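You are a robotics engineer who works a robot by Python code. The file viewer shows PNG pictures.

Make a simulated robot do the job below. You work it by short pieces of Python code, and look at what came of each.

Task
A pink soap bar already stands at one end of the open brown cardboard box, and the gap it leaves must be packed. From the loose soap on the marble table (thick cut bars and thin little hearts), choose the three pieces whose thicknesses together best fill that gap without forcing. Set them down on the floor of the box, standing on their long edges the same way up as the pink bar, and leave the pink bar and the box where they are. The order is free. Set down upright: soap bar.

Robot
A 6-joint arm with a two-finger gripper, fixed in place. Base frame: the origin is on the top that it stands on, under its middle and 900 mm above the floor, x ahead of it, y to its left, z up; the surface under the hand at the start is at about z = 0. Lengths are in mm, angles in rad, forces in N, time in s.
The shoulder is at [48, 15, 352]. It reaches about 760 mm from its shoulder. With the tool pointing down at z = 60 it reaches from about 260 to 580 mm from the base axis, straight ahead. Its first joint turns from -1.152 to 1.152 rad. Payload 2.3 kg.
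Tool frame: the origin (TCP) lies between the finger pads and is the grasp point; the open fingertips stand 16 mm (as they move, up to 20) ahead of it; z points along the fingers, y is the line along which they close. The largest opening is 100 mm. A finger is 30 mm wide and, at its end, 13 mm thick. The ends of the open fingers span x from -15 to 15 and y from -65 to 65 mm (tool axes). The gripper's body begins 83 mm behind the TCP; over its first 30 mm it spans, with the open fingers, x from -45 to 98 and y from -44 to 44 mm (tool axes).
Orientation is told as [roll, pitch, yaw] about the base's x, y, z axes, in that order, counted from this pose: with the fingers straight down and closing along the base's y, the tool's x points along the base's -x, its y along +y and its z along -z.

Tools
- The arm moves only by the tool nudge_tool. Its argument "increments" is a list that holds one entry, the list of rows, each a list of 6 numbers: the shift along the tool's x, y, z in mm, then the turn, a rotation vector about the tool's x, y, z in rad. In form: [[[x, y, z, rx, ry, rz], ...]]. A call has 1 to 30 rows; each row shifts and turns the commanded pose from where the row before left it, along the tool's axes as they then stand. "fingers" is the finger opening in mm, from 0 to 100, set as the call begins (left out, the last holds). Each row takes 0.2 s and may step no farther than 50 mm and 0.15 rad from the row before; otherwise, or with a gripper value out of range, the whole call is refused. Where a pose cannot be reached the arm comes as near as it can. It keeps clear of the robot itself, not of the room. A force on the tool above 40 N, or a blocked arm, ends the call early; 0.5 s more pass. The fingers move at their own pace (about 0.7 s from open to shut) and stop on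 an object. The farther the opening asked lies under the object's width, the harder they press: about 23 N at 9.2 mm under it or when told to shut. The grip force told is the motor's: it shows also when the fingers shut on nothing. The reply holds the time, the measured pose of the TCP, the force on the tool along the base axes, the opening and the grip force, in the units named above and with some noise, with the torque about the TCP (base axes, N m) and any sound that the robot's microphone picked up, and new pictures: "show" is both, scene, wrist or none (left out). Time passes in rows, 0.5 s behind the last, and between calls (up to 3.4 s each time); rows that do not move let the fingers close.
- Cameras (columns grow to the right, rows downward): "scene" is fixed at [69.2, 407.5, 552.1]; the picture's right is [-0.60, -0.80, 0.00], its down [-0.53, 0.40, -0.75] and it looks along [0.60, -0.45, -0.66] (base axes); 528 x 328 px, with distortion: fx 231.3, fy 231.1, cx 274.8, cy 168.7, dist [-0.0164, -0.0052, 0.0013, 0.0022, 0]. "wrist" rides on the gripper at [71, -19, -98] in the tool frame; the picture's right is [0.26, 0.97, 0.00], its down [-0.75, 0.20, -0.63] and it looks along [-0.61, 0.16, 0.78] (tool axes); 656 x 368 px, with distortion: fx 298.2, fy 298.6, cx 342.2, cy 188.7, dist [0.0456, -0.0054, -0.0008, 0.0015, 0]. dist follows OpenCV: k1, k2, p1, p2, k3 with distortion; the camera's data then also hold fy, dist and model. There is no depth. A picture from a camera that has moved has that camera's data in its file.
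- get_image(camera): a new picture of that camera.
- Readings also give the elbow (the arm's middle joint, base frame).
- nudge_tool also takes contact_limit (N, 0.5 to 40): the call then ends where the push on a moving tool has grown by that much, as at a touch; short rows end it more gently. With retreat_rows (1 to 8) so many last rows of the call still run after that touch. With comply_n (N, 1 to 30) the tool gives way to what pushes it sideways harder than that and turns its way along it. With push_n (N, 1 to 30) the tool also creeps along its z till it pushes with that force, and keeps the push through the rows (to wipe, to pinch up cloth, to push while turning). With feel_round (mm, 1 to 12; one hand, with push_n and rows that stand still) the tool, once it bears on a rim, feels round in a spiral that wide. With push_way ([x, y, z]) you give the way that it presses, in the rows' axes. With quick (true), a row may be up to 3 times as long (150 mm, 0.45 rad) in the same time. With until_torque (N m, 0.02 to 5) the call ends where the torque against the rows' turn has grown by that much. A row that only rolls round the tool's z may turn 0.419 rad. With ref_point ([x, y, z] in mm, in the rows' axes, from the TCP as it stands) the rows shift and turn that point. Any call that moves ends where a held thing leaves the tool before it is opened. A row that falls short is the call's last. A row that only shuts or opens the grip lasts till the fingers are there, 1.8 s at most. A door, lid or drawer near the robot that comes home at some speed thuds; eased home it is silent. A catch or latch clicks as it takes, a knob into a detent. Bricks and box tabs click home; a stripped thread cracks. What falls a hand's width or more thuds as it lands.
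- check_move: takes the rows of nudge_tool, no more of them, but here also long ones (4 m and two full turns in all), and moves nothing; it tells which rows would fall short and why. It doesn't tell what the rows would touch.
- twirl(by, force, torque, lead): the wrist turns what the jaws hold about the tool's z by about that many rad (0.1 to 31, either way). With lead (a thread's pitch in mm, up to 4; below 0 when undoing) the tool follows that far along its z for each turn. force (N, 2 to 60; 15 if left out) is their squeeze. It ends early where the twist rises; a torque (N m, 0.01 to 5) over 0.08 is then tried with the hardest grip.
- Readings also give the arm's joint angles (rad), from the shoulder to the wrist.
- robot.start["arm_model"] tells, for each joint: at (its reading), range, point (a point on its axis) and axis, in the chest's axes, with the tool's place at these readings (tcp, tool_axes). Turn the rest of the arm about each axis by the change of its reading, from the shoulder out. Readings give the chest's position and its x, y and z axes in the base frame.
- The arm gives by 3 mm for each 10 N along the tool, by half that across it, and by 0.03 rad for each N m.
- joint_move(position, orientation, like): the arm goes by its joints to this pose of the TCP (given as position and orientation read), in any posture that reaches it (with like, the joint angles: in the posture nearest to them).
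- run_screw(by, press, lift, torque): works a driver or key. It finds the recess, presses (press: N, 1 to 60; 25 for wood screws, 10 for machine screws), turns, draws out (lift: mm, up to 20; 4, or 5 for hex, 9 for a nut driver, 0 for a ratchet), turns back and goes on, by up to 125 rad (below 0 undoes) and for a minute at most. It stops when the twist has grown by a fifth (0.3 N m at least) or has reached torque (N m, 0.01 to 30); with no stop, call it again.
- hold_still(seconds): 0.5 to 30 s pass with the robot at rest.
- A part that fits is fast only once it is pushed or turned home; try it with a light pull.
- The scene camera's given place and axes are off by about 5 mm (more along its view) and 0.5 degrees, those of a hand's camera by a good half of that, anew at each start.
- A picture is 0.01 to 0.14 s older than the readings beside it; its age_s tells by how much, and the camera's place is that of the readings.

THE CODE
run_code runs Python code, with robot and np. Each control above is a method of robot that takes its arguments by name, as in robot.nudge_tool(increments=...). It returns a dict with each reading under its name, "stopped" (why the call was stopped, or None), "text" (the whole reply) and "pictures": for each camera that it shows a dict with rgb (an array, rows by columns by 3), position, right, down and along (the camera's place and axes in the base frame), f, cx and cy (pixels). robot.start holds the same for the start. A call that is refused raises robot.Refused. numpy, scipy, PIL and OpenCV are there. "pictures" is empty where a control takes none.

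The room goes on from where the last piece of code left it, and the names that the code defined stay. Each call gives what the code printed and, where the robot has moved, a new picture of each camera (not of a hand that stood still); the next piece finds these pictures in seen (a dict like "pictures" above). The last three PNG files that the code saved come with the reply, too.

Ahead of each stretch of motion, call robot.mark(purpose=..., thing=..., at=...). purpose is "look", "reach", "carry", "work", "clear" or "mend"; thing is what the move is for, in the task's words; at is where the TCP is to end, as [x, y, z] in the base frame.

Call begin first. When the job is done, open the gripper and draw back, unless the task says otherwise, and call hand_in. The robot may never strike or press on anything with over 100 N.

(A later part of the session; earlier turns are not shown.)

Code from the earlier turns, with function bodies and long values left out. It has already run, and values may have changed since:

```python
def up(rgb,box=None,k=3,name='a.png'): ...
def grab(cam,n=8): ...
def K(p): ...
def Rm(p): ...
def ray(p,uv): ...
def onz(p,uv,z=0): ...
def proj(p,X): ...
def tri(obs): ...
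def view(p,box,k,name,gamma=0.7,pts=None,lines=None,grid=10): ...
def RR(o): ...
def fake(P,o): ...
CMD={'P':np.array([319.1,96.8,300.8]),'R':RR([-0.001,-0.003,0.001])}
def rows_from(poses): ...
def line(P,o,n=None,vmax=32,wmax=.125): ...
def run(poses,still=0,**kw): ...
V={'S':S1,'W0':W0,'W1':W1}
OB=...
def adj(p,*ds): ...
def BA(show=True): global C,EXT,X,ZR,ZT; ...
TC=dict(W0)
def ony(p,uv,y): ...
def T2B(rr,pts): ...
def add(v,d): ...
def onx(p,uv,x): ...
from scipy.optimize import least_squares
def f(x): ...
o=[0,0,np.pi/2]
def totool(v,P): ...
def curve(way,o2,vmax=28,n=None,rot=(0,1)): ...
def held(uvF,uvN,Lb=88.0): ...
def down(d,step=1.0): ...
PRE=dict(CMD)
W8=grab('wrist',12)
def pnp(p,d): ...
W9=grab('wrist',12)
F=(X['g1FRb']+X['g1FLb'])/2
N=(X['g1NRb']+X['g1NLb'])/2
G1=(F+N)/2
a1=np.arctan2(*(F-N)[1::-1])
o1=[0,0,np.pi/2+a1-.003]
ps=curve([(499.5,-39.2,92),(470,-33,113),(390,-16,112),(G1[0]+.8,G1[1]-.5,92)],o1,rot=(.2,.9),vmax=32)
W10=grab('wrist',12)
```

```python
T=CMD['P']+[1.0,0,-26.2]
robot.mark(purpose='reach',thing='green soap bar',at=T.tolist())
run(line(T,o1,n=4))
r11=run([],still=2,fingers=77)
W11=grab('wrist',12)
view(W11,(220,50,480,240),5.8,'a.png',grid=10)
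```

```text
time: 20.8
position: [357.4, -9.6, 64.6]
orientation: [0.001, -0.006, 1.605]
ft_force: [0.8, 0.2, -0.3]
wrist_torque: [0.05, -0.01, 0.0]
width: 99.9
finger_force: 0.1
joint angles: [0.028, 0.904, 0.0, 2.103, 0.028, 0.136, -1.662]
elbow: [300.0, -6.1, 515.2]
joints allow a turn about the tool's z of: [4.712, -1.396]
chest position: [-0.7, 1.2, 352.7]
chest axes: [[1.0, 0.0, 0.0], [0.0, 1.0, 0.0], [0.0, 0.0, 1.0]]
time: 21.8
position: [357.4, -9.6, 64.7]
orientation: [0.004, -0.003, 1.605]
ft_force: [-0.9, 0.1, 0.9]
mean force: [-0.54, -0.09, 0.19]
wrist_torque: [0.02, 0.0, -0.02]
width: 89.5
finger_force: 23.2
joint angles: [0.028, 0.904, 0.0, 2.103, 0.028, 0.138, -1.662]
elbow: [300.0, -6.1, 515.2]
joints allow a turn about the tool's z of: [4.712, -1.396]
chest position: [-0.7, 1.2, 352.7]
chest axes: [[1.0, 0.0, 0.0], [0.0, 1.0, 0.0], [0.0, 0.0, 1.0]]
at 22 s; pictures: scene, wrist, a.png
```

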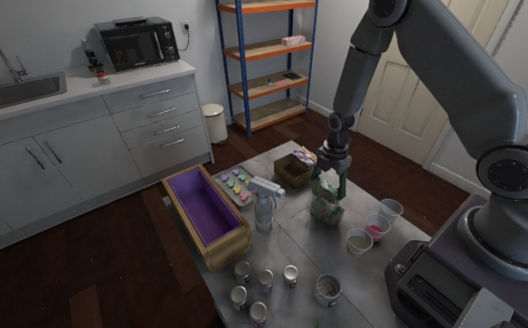

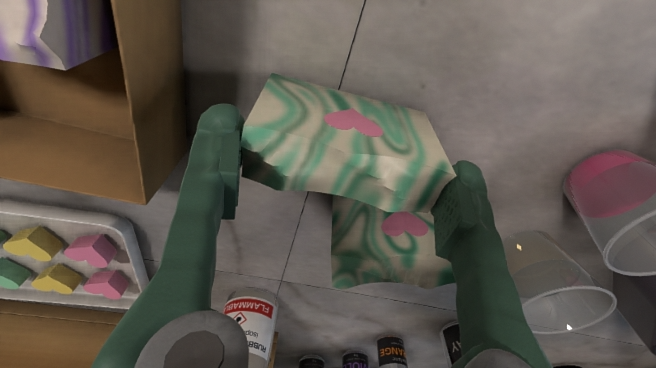

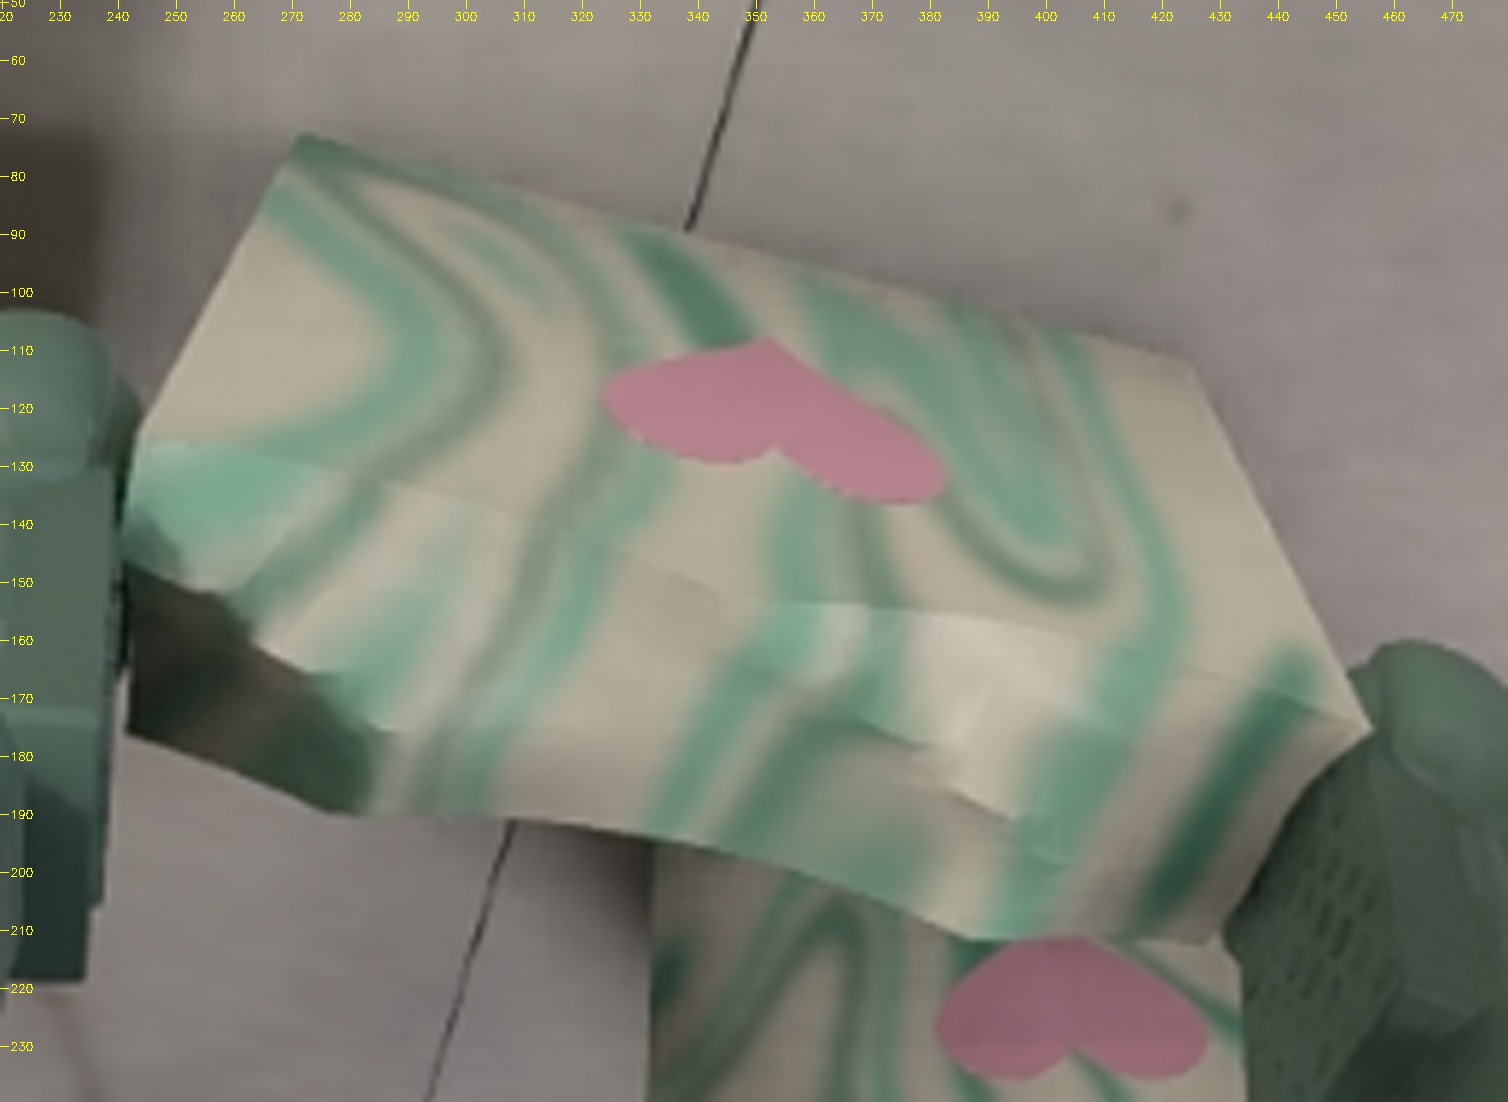

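```python
robot.mark(purpose='carry',thing='green soap bar',at=[500.7,-8.7,68.5])
ps=curve([(361,-10,110),(395,-9,146),(450,-8,151),(500.7,-8.7,140)],o,rot=(.15,.85))
print(np.array([p for p,_ in ps]).round())
r12=run(ps)
W12=grab('wrist',12)
view(W12,(220,0,500,230),5.4,'a.png',grid=10)
view(W9,(225,100,480,235),6,'b.png',grid=10)
```

```text
[[358. -10.  76.]
 [359. -10.  93.]
 [362. -10. 115.]
 [377.  -9. 135.]
 [401.  -9. 147.]
 [428.  -8. 150.]
 [453.  -8. 151.]
 [475.  -8. 148.]
 [491.  -8. 143.]
 [501.  -9. 140.]]
time: 24.3
position: [498.5, -8.4, 138.4]
orientation: [0.0, -0.004, 1.571]
ft_force: [0.4, -0.3, -1.6]
wrist_torque: [0.0, -0.03, 0.01]
width: 89.5
finger_force: 23.1
joint angles: [0.017, 0.951, 0.0, 1.395, 0.007, 0.798, -1.592]
elbow: [306.3, -5.7, 503.4]
joints allow a turn about the tool's z of: [4.538, -1.396]
chest position: [-0.7, 1.2, 352.7]
chest axes: [[1.0, 0.0, 0.0], [0.0, 1.0, 0.0], [0.0, 0.0, 1.0]]
at 24 s; pictures: scene, wrist, a.png, b.png
```

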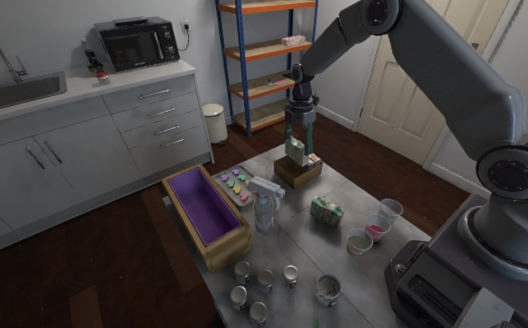

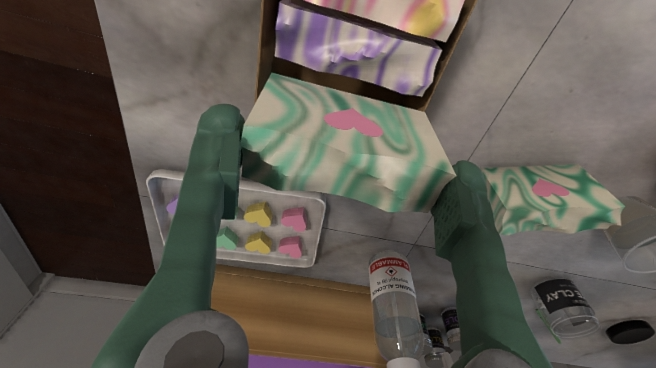

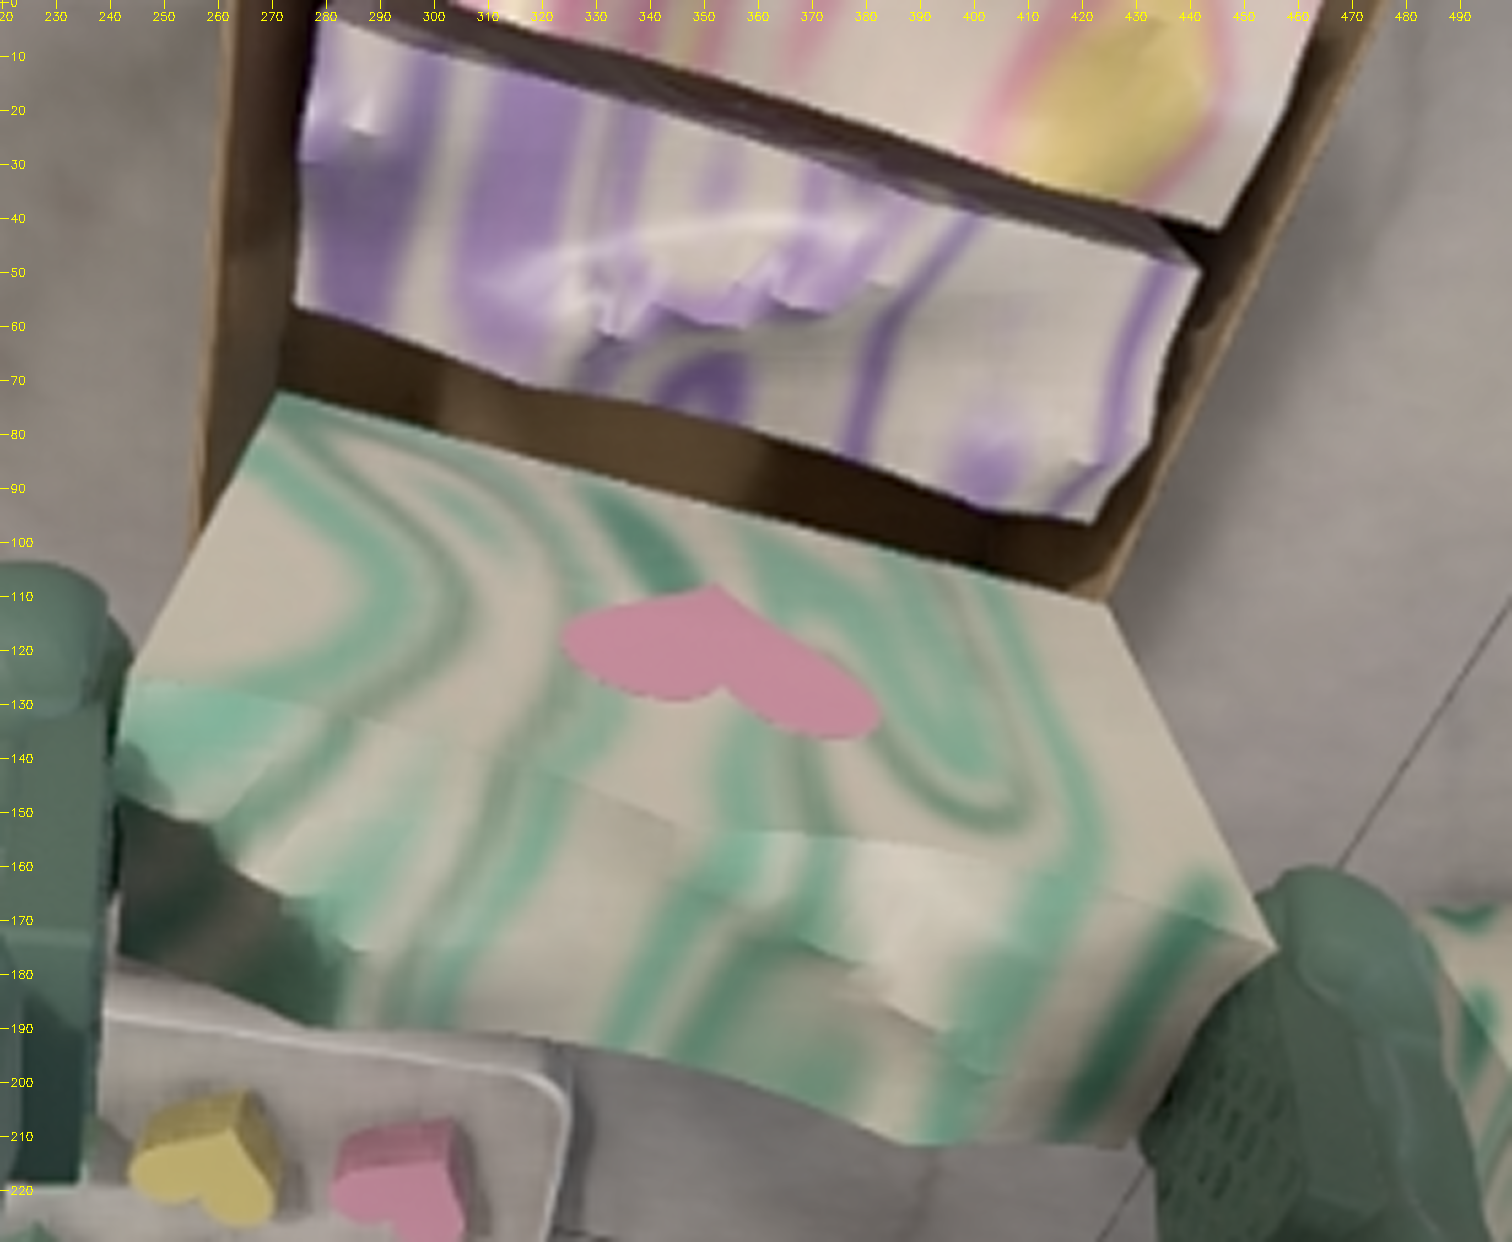

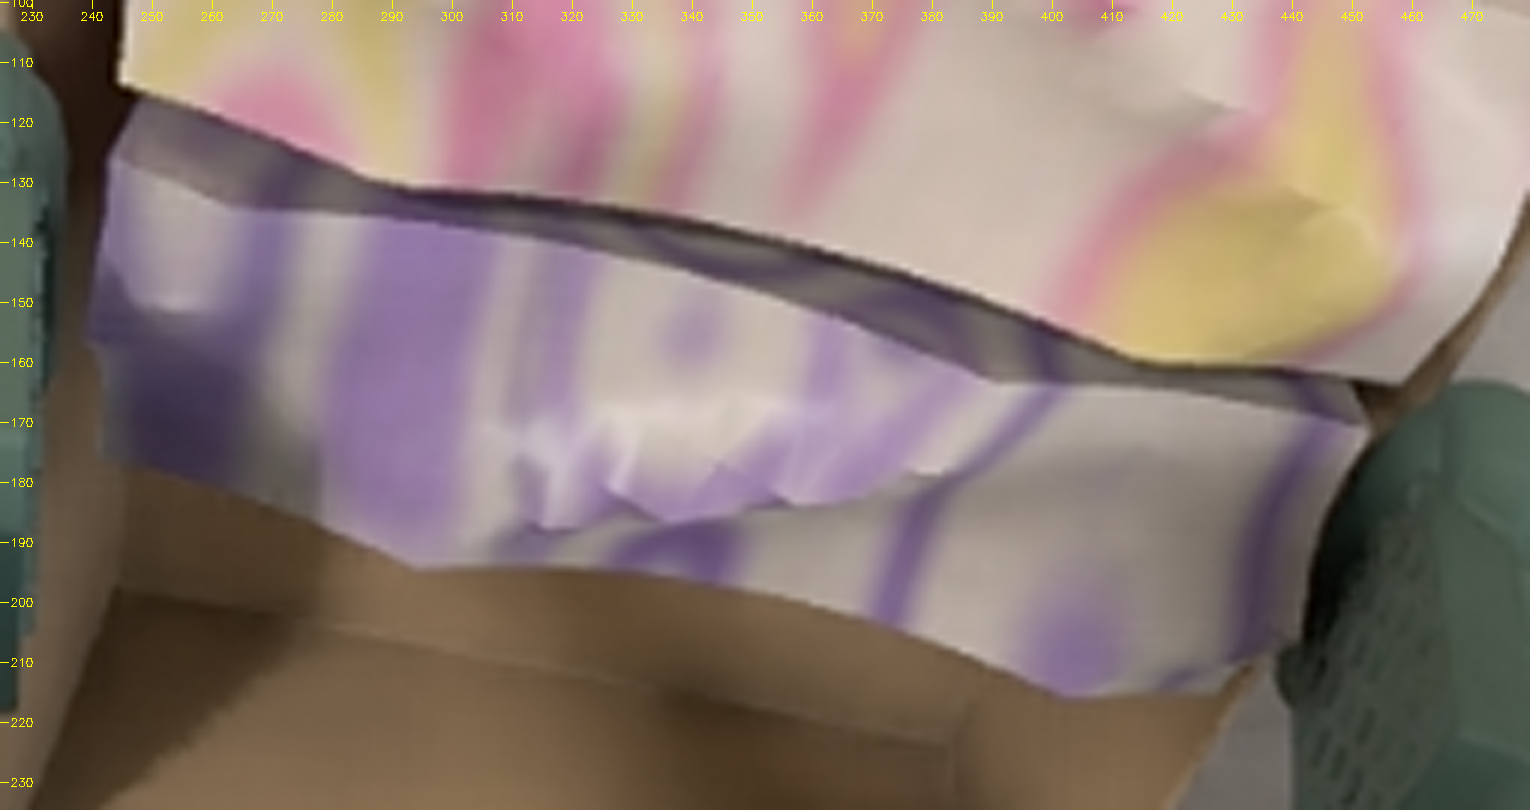

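```python
V['W9']=W9;V['W12']=W12
add('W9',{'NLt':(511,91.5),'NLb':(468.8,54),'FLt':(225,10.3),'kFLt':(245.7,41.3),'kNLt':(495.5,107.7),'kNRt':(458.7,163.5),'kFRt':(244,113.3),'NRt':(392.7,277.5),'FRt':(221,249.5),
 'PFLt':(243,126),'PFRt':(241,176),'PNLt':(453,170.5),'PNRt':(427,215.3)})
add('W12',{'kNRt':(445.8,42.2),'PFLt':(278.5,1.5),'PFRt':(273.7,56),'PNLt':(442.3,49.5),'PNRt':(421.7,96.7)})
BA(False);c=adj(TC,EXT)
for n in ('kNRt','kFRt','PFLt','PFRt','PNLt','PNRt','NRt','FRt','NRb'): print(n,X[n],totool('W12',X[n]))
print(held((271,72.2),(424.6,111.7)))
```

```text
cost 50.790021902971574 scene [ 3.87  1.36 -8.34] [-2.04 -1.56  2.74] ext [-1.12 -2.55 -2.27] [-1.1  -3.33  1.22] zt 1.8523490476623752 2.4364298396278463 rim 51.38291826415049 2.4254643231233395
W0 [ 0.02 -0.08 -0.03] [-0.07 -0.84 -0.39]
W1 [ 0.1   0.11 -0.17] [-1.06 -0.18  0.61]
W2 [ 0.83 -0.11  0.43] [2.09 0.06 0.18]
W3 [-0.37 -0.07 -0.01] [ 0.13 -0.94  0.76]
W6 [-0.12 -0.41 -0.1 ] [-0.   -0.72  0.57]
W7 [-0.32 -0.08 -0.14] [ 0.36 -0.15  0.61]
W10 [-1.12 -0.19 -0.54] [ 0.5  -0.69 -1.08]
W9 [ 0.55  0.47 -0.14] [-1.12  1.83 -1.1 ]
W12 [0.21 0.15 0.64] [-1.26  0.3   0.37]
kNRt [455.47 -56.05  62.72] [48.08 42.2  76.17]
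kFRt [543.93 -56.4   63.56] [ 48.09 -46.27  75.35]
PFLt [543.53 -52.61  66.17] [ 44.27 -45.85  72.77]
PFRt [543.69 -26.34  63.32] [ 18.03 -45.91  75.81]
PNLt [455.7  -52.19  62.45] [44.22 41.98 76.47]
PNRt [455.82 -25.86  63.91] [17.88 41.96 75.2 ]
NRt [445.37  43.05  51.37] [-50.89  52.67  88.25]
FRt [554.36  42.8   51.33] [-51.06 -56.32  88.31]
NRb [445.54  42.96   1.94] [-50.44  52.51 137.67]
[[ 13.43 -44.78  63.9 ]
 [ 13.8   43.23  63.9 ]]
at 24 s; pictures: none, as the robot has not moved
```

```python
robot.mark(purpose='carry',thing='green soap bar',at=[501.2,-8.6,68.3])
run(line([501.2,-8.6,75],o,n=6))
PRE=dict(CMD)
r13=run(down(10),contact_limit=2.5)
W13=grab('wrist',12)
view(W13,(180,0,540,290),4.2,'a.png',grid=20)
```

```text
time: 25.7
position: [500.5, -8.2, 75.2]
orientation: [0.0, -0.004, 1.571]
ft_force: [-0.2, -0.2, -0.8]
wrist_torque: [-0.02, 0.03, -0.03]
width: 89.5
finger_force: 22.9
joint angles: [0.017, 1.114, 0.0, 1.347, 0.009, 0.681, -1.593]
elbow: [330.5, -7.4, 461.3]
joints allow a turn about the tool's z of: [4.538, -1.396]
chest position: [-0.7, 1.2, 352.7]
chest axes: [[1.0, 0.0, 0.0], [0.0, 1.0, 0.0], [0.0, 0.0, 1.0]]
time: 27.8
position: [500.7, -7.4, 68.5]
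orientation: [0.001, -0.004, 1.571]
ft_force: [0.1, -0.4, -0.1]
wrist_torque: [-0.02, 0.08, -0.02]
width: 89.5
finger_force: 23.0
joint angles: [0.017, 1.127, 0.0, 1.344, 0.007, 0.672, -1.593]
elbow: [328.2, -7.7, 458.8]
joints allow a turn about the tool's z of: [4.538, -1.396]
chest position: [-0.7, 1.2, 352.7]
chest axes: [[1.0, 0.0, 0.0], [0.0, 1.0, 0.0], [0.0, 0.0, 1.0]]
stopped in row 8: the force on the tool changed by as much as was asked; the commanded pose now lies on the row's line, as far along as the tool got
at 28 s; pictures: scene, wrist, a.png
```

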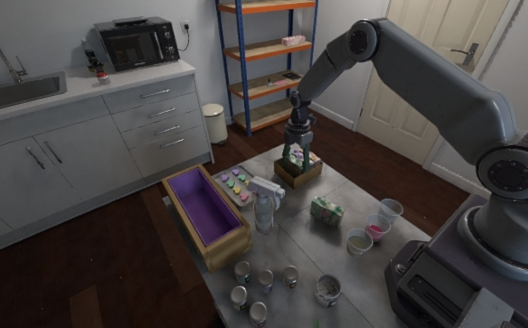

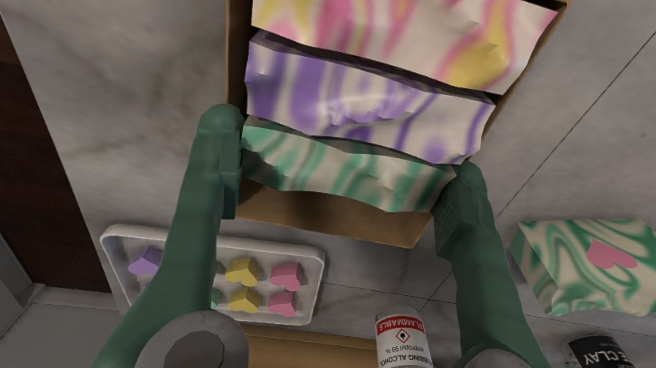

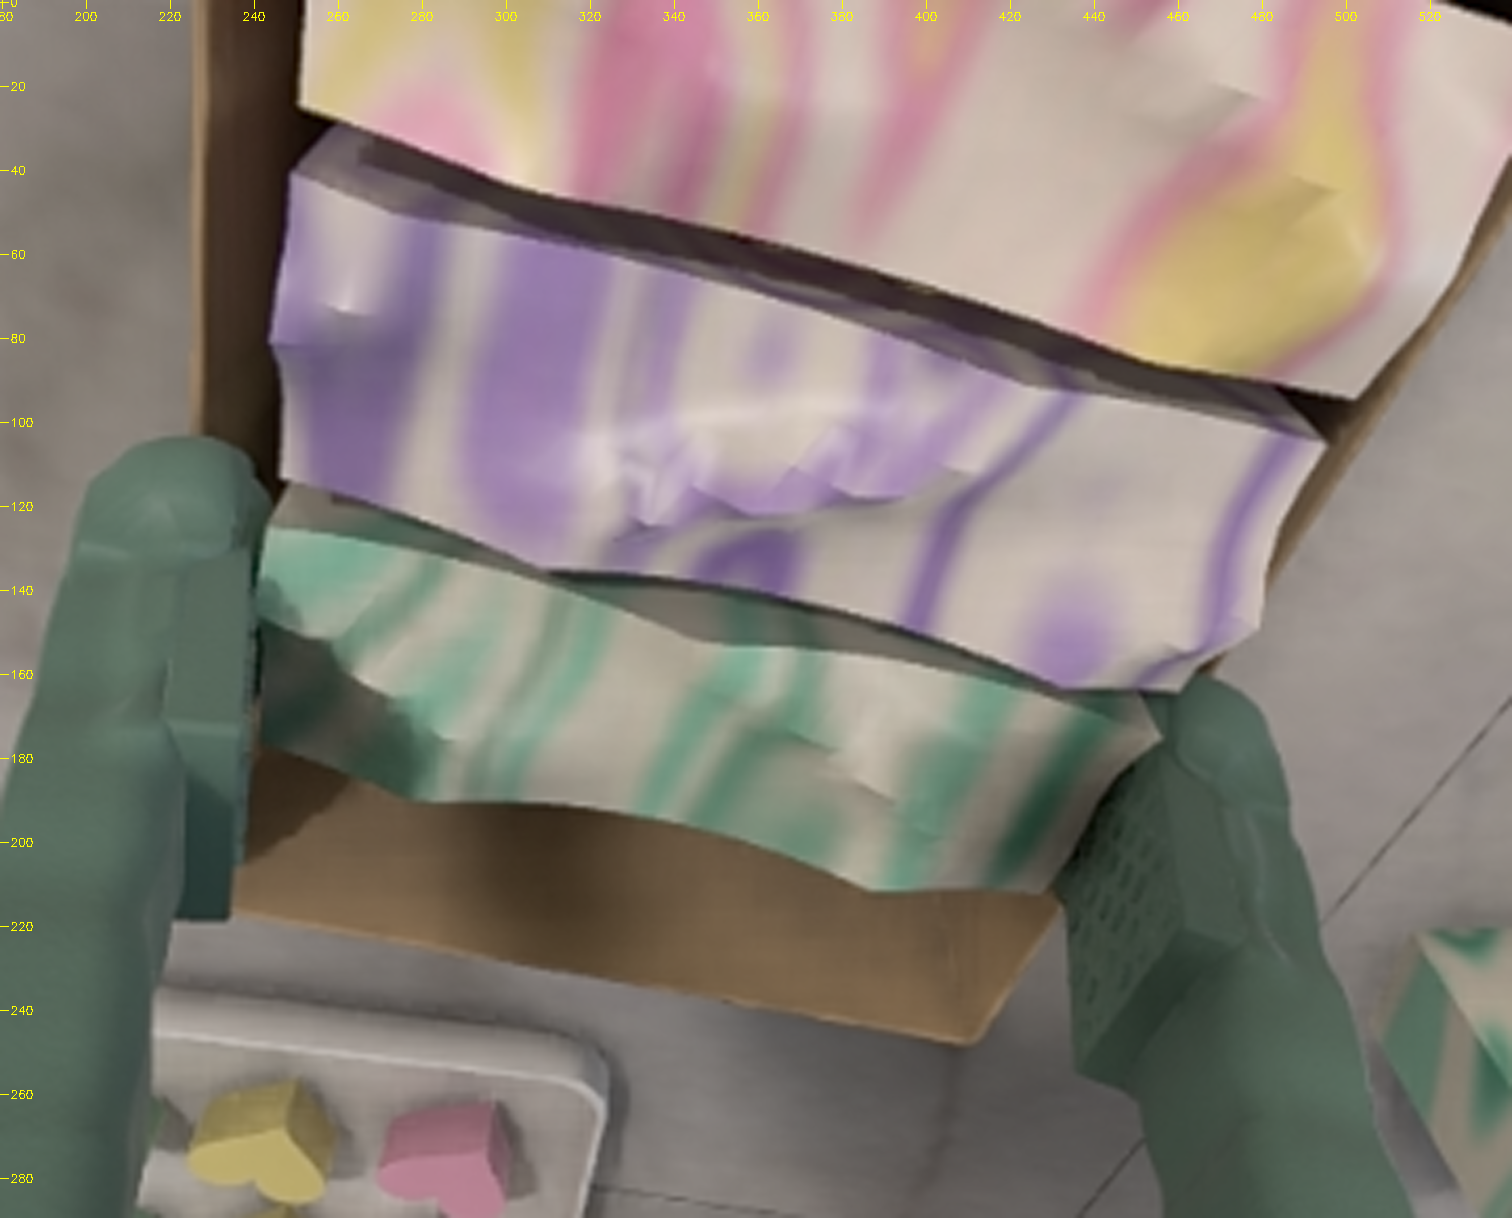

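```python
CMD['P']=np.array([PRE['P'][0],PRE['P'][1],68.6]);CMD['R']=PRE['R']
robot.mark(purpose='clear',thing='green soap bar',at=[500.7,-8.6,100])
r14=run([],still=1,fingers=96)
W14=grab('wrist',12)
view(W14,(225,10,510,255),5.2,'a.png',grid=10)
cups=onz(C['S'],[(391.3,207),(378,222.7),(359.7,238.5)],57);print(cups)
F=(X['g2FRb']+X['g2FLb'])/2;N=(X['g2NRb']+X['g2NLb'])/2;G2=(F+N)/2;a2=np.arctan2(*(X['g2FLb']-X['g2NLb'])[1::-1]);print(G2,a2)
o2=[0,0,np.pi/2+a2]
fp=G2+np.array([(x,65,0) for x in (-15,0,15)])@RR(o2).T
print([np.linalg.norm((fp-q)[:,:2],axis=1).min()-30 for q in cups])
```

```text
time: 28.3
position: [500.7, -7.4, 68.4]
orientation: [0.001, -0.004, 1.571]
ft_force: [0.4, 0.3, -0.1]
mean force: [0.19, 0.14, -0.37]
wrist_torque: [-0.01, -0.01, -0.02]
width: 95.4
finger_force: 0.0
joint angles: [0.017, 1.127, 0.0, 1.344, 0.007, 0.672, -1.592]
elbow: [328.2, -7.7, 458.8]
joints allow a turn about the tool's z of: [4.538, -1.396]
chest position: [-0.7, 1.2, 352.7]
chest axes: [[1.0, 0.0, 0.0], [0.0, 1.0, 0.0], [0.0, 0.0, 1.0]]
[[192.83 -91.24  57.  ]
 [184.36 -17.13  57.  ]
 [184.04  58.33  57.  ]]
[302.92  44.98   1.87] 0.30751173396307047
[np.float64(85.027775570661), np.float64(37.31404782483365), np.float64(25.634401425942713)]
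at 28 s; pictures: scene, wrist, a.png
```

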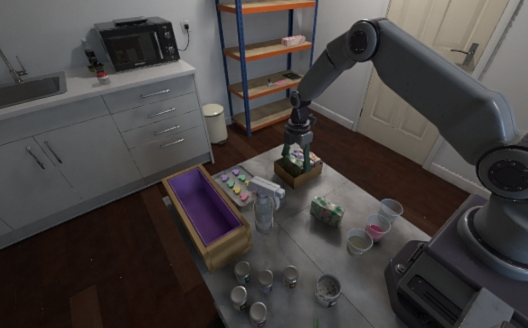

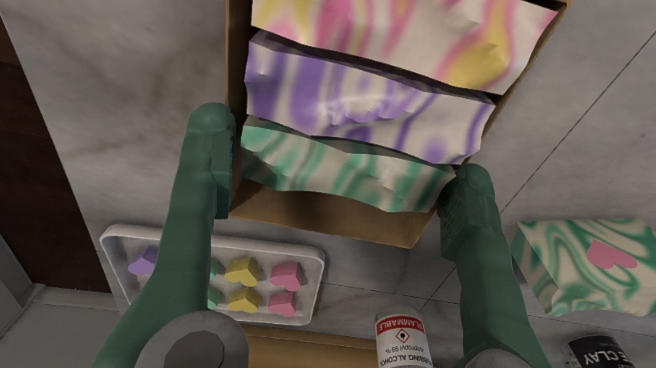

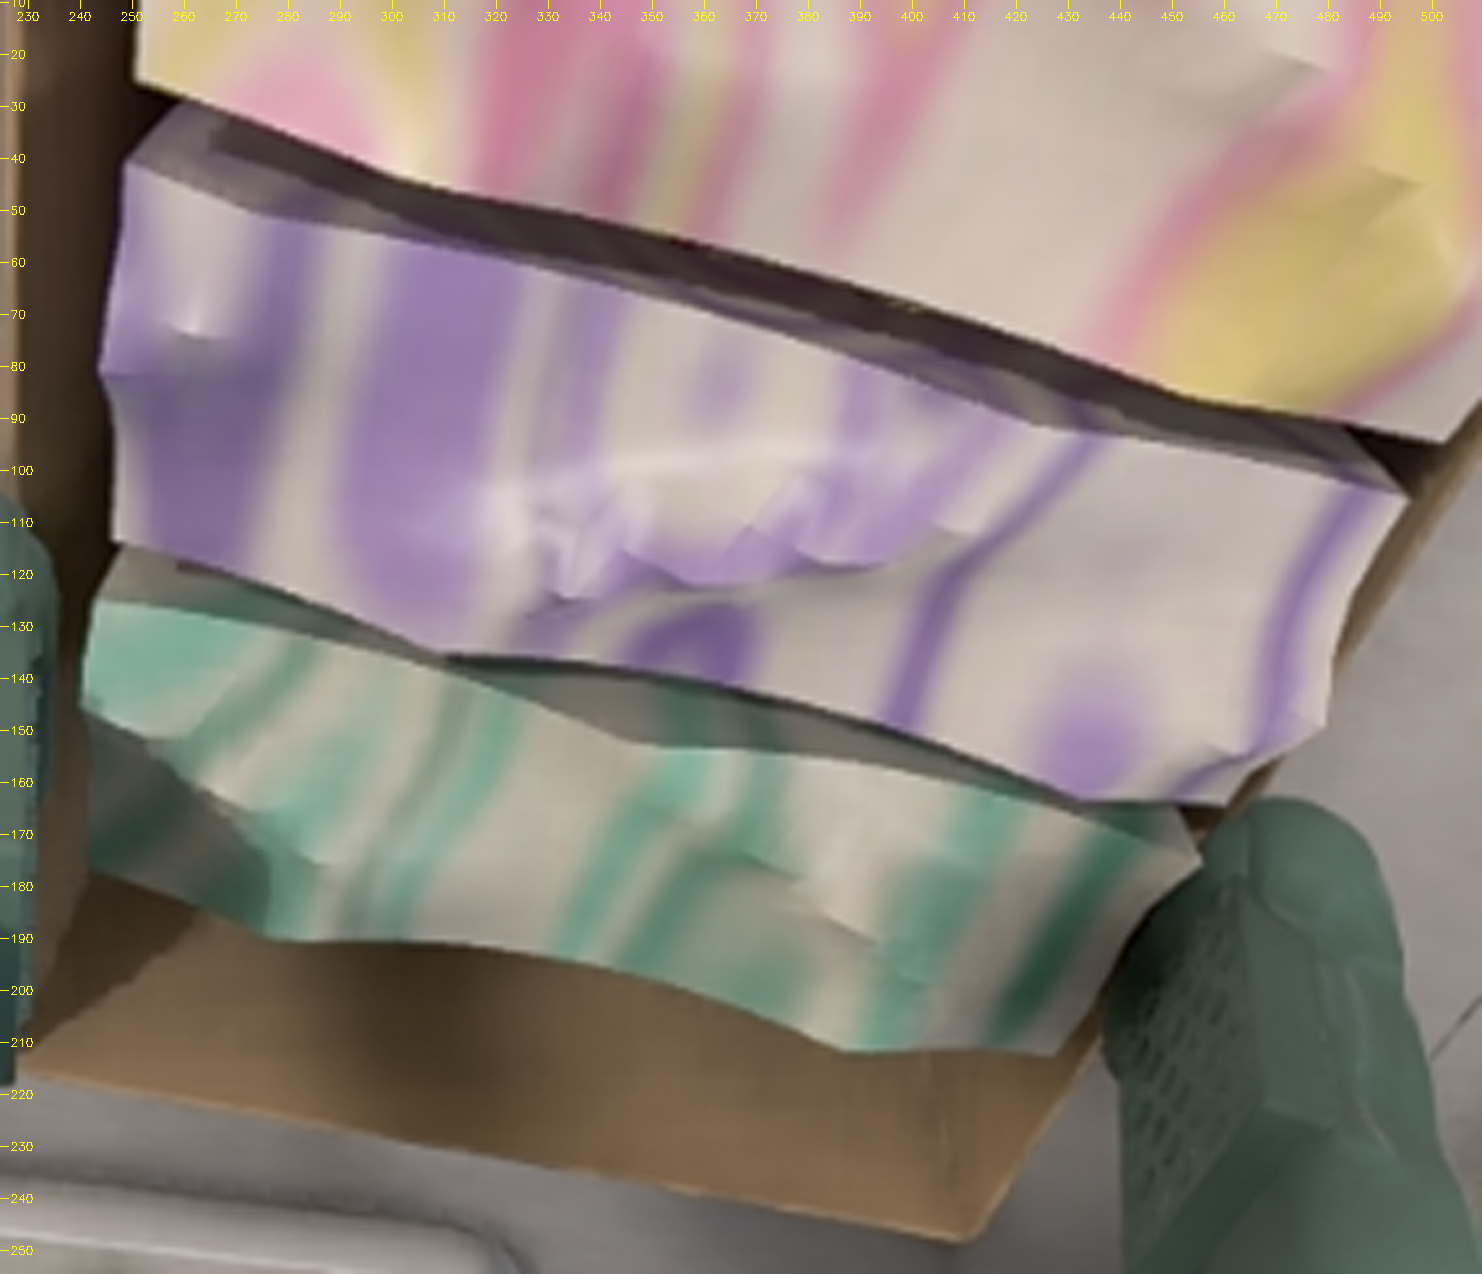

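```python
print('spray nozzle',tri([(C['S'],(283,193.8)),(C['W0'],(444,118)),(C['W1'],(649,282))]))
robot.mark(purpose='reach',thing='second green soap bar',at=[float(G2[0]),float(G2[1]),65])
ps=curve([(500,-8.6,92),(468,-2,114),(345,35,114),(G2[0]+1.5,G2[1]-.5,92)],o2,rot=(.18,.9),vmax=34)
print(np.array([p for p,_ in ps]).round())
r15=run(ps,fingers=100)
W15=grab('wrist',12)
view(W15,(240,35,470,215),6.5,'a.png',grid=10)
```

```text
spray nozzle (array([330.12, 183.16, 172.09]), [array([-0. ,  0.3]), array([-0.9, -0.1]), array([0.9, 1.2])])
[[501.  -9.  81.]
 [496.  -8. 100.]
 [474.  -3. 113.]
 [445.   4. 114.]
 [415.  14. 114.]
 [384.  24. 114.]
 [355.  32. 114.]
 [330.  39. 110.]
 [314.  42.  99.]
 [304.  44.  92.]]
time: 30.7
position: [302.6, 45.5, 92.6]
orientation: [-0.003, 0.002, 1.876]
ft_force: [0.3, 0.4, 0.5]
wrist_torque: [0.0, 0.04, -0.02]
width: 99.8
finger_force: 0.1
joint angles: [-0.148, 0.766, 0.0, 2.356, -0.026, 0.016, -1.7]
elbow: [272.9, 38.6, 549.5]
joints allow a turn about the tool's z of: [5.76, -2.094]
chest position: [-0.7, 1.2, 352.7]
chest axes: [[1.0, 0.0, 0.0], [0.0, 1.0, 0.0], [0.0, 0.0, 1.0]]
at 31 s; pictures: scene, wrist, a.png
```

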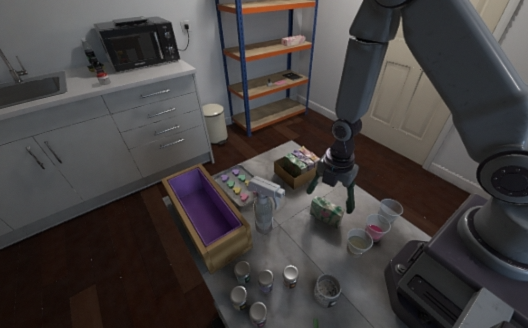

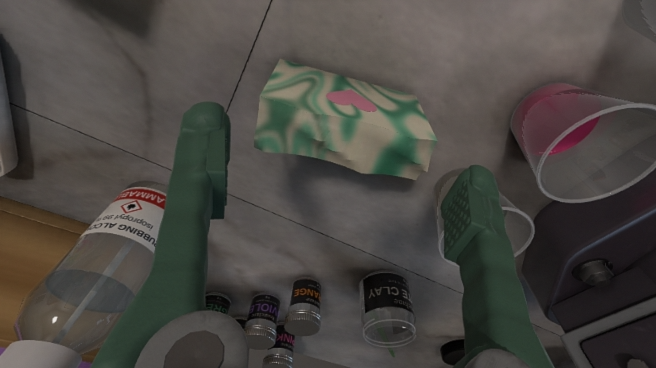

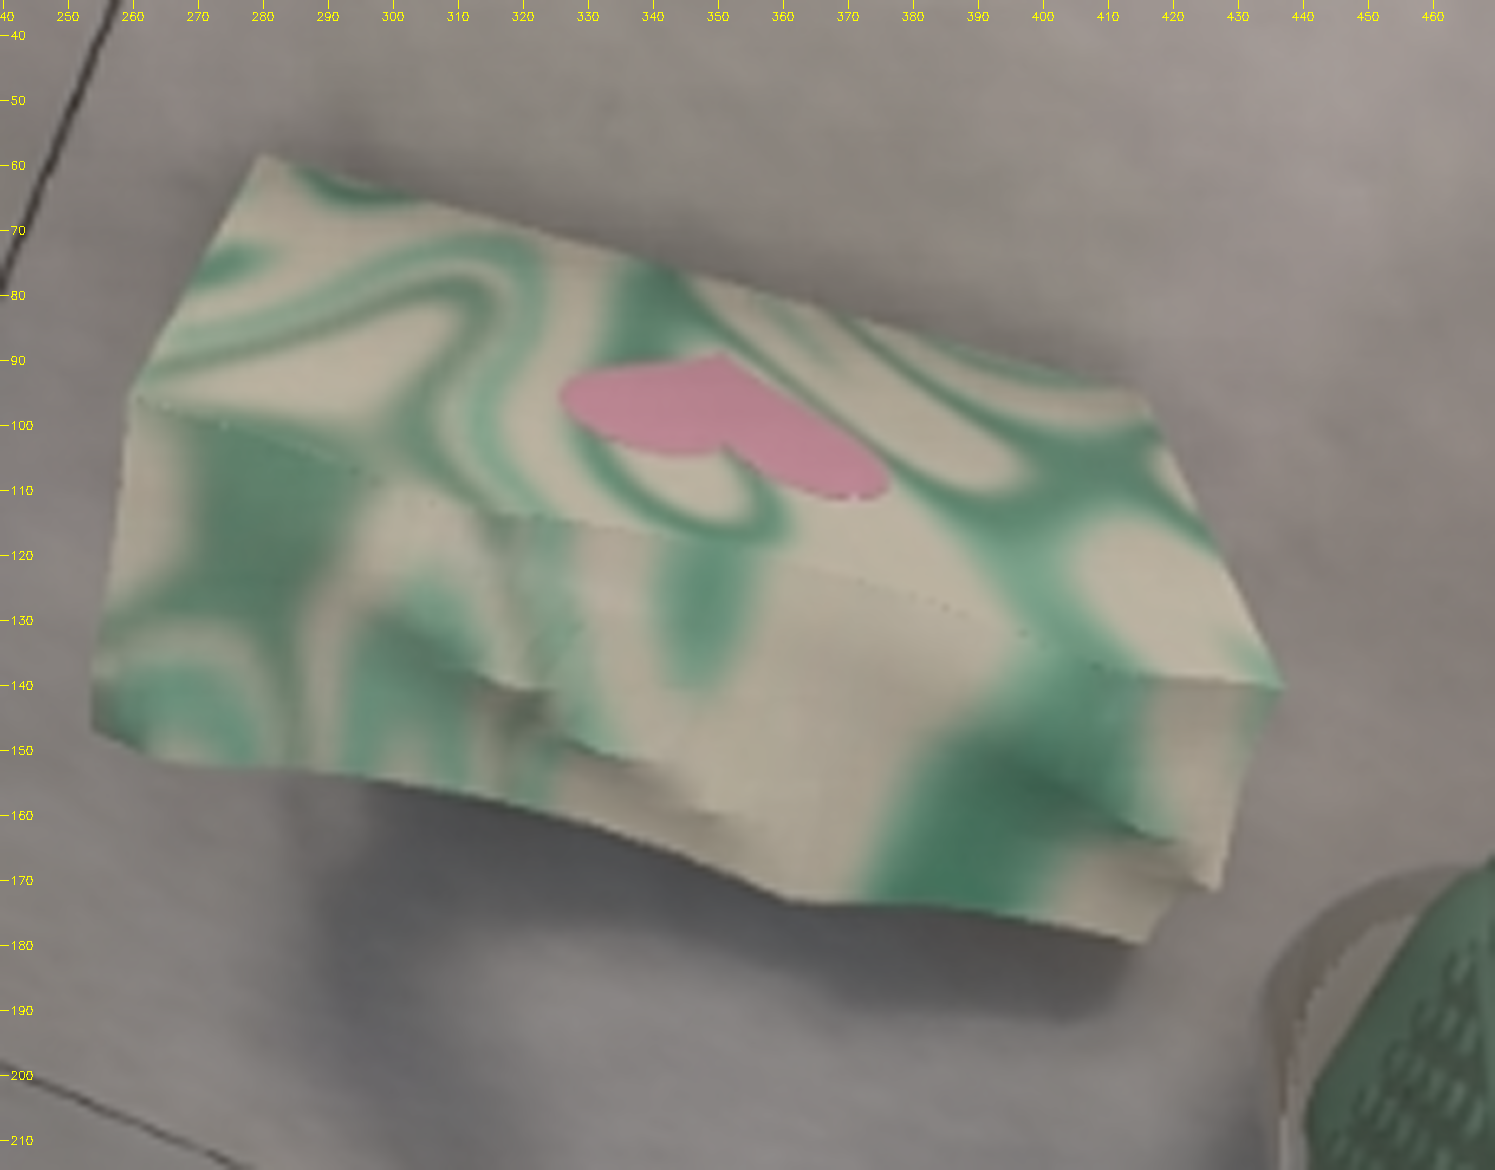

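```python
T=CMD['P']+[.3,0.1,-26.5]
robot.mark(purpose='reach',thing='second green soap bar',at=T.tolist())
run(line(T,o2,n=4))
r16=run([],still=2,fingers=77)
W16=grab('wrist',12)
view(W16,(220,50,480,240),5.8,'a.png',grid=10)
```

```text
time: 31.9
position: [304.5, 46.1, 64.6]
orientation: [-0.001, 0.002, 1.876]
ft_force: [0.4, -0.2, -0.5]
wrist_torque: [-0.01, -0.01, 0.0]
width: 99.8
finger_force: 0.2
joint angles: [-0.15, 0.878, 0.0, 2.323, 0.016, -0.061, -1.742]
elbow: [293.6, 42.2, 519.9]
joints allow a turn about the tool's z of: [4.887, -1.571]
chest position: [-0.7, 1.2, 352.7]
chest axes: [[1.0, 0.0, 0.0], [0.0, 1.0, 0.0], [0.0, 0.0, 1.0]]
time: 32.6
position: [304.5, 46.1, 64.5]
orientation: [0.0, 0.002, 1.875]
ft_force: [0.1, -0.3, 0.5]
mean force: [0.02, -0.29, 0.23]
wrist_torque: [-0.02, 0.02, -0.01]
width: 90.1
finger_force: 23.0
joint angles: [-0.148, 0.878, 0.0, 2.321, 0.016, -0.059, -1.742]
elbow: [293.6, 42.2, 519.9]
joints allow a turn about the tool's z of: [4.887, -1.571]
chest position: [-0.7, 1.2, 352.7]
chest axes: [[1.0, 0.0, 0.0], [0.0, 1.0, 0.0], [0.0, 0.0, 1.0]]
at 33 s; pictures: scene, wrist, a.png
```

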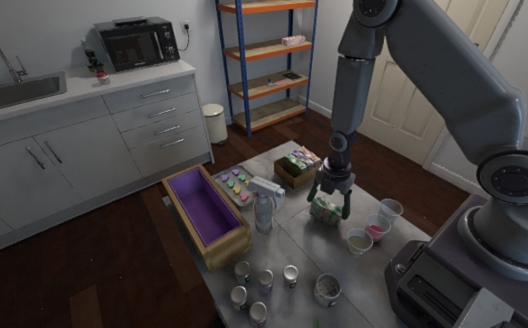

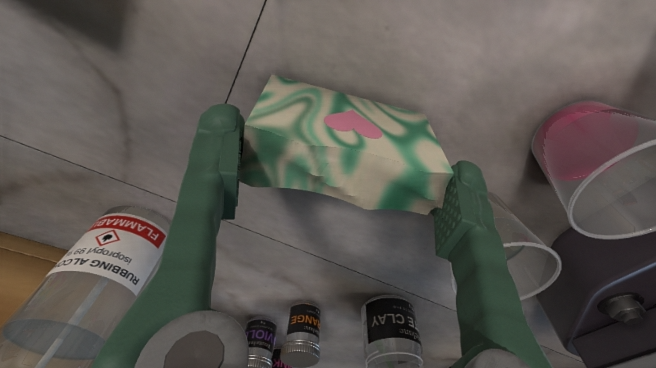

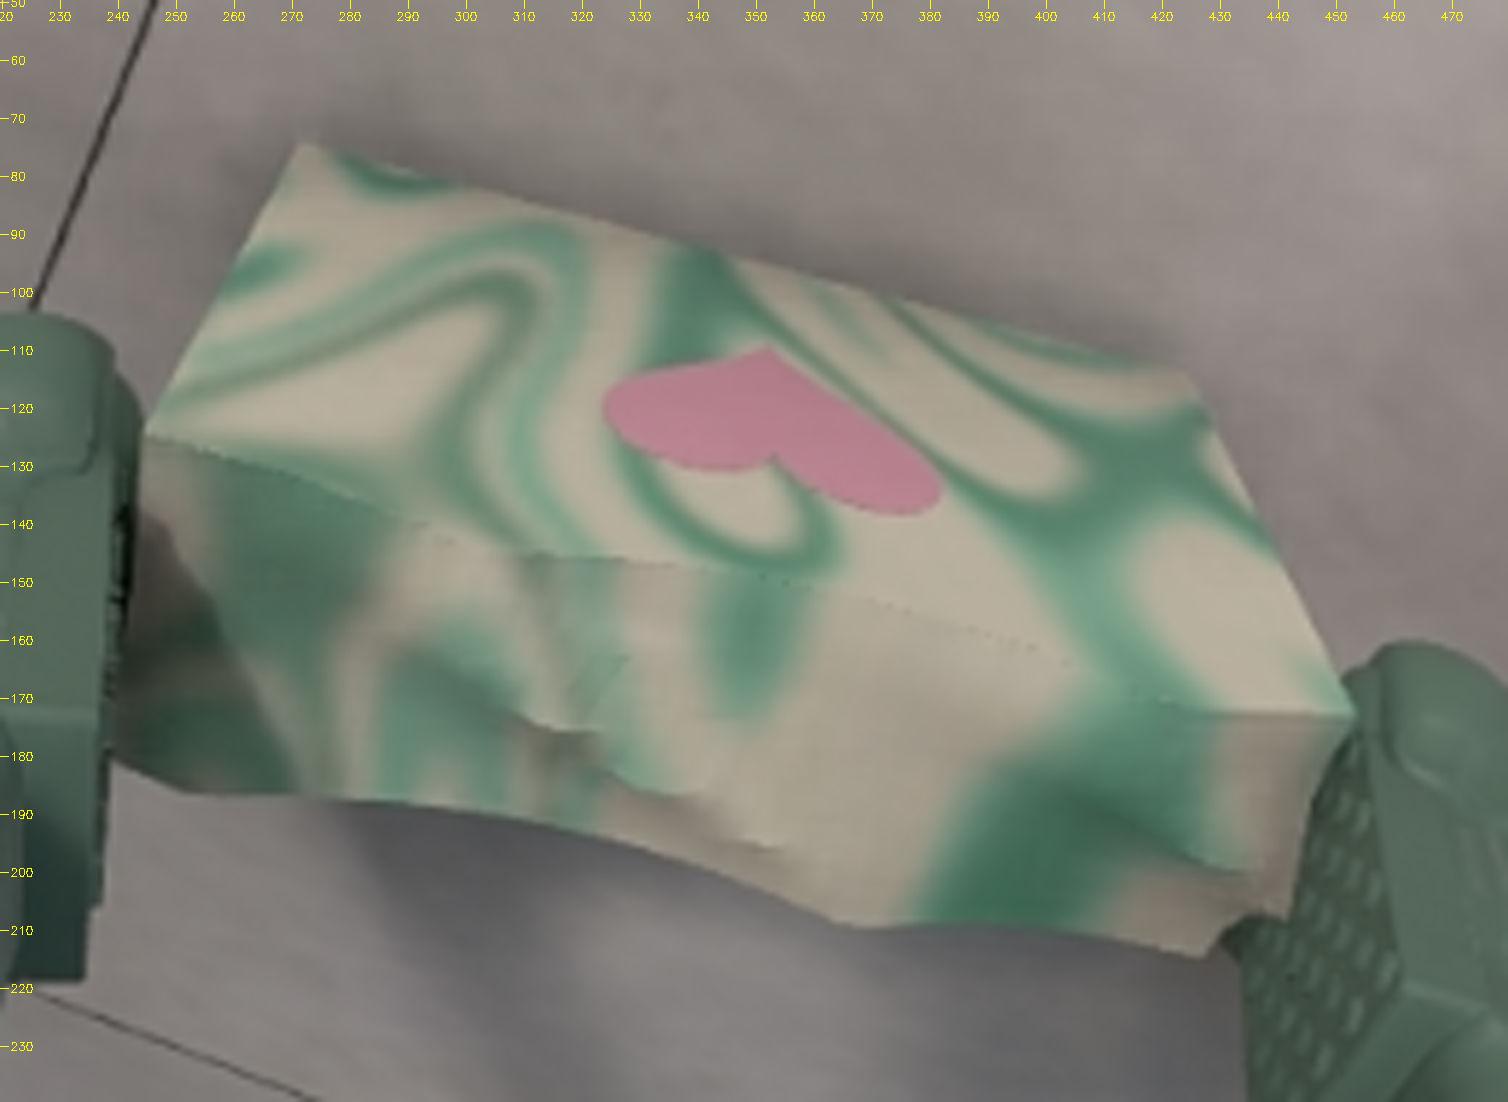

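```python
robot.mark(purpose='carry',thing='second green soap bar',at=[501,22,68.3])
ps=curve([(316,44,112),(358,36,146),(430,27,152),(501,22,140)],o,rot=(.12,.85))
print(np.array([p for p,_ in ps]).round())
r17=run(ps)
W17=grab('wrist',12);S17=grab('scene',12)
view(W17,(220,0,500,230),5.4,'a.png',grid=10)
view(S17,(250,110,340,200),11,'b.png')
```

```text
[[305.  45.  74.]
 [307.  44.  88.]
 [313.  44. 105.]
 [324.  43. 124.]
 [342.  39. 139.]
 [365.  35. 147.]
 [391.  31. 150.]
 [416.  28. 152.]
 [440.  26. 152.]
 [461.  24. 149.]
 [479.  23. 146.]
 [493.  22. 142.]
 [501.  22. 140.]]
time: 35.7
position: [500.5, 23.8, 142.5]
orientation: [-0.002, -0.001, 1.576]
ft_force: [-0.1, -0.4, -1.5]
wrist_torque: [-0.03, -0.02, 0.0]
width: 90.1
finger_force: 23.0
joint angles: [-0.045, 0.949, 0.0, 1.382, 0.002, 0.806, -1.531]
elbow: [307.2, 14.4, 502.4]
joints allow a turn about the tool's z of: [4.538, -1.396]
chest position: [-0.7, 1.2, 352.7]
chest axes: [[1.0, 0.0, 0.0], [0.0, 1.0, 0.0], [0.0, 0.0, 1.0]]
at 36 s; pictures: scene, wrist, a.png, b.png
```

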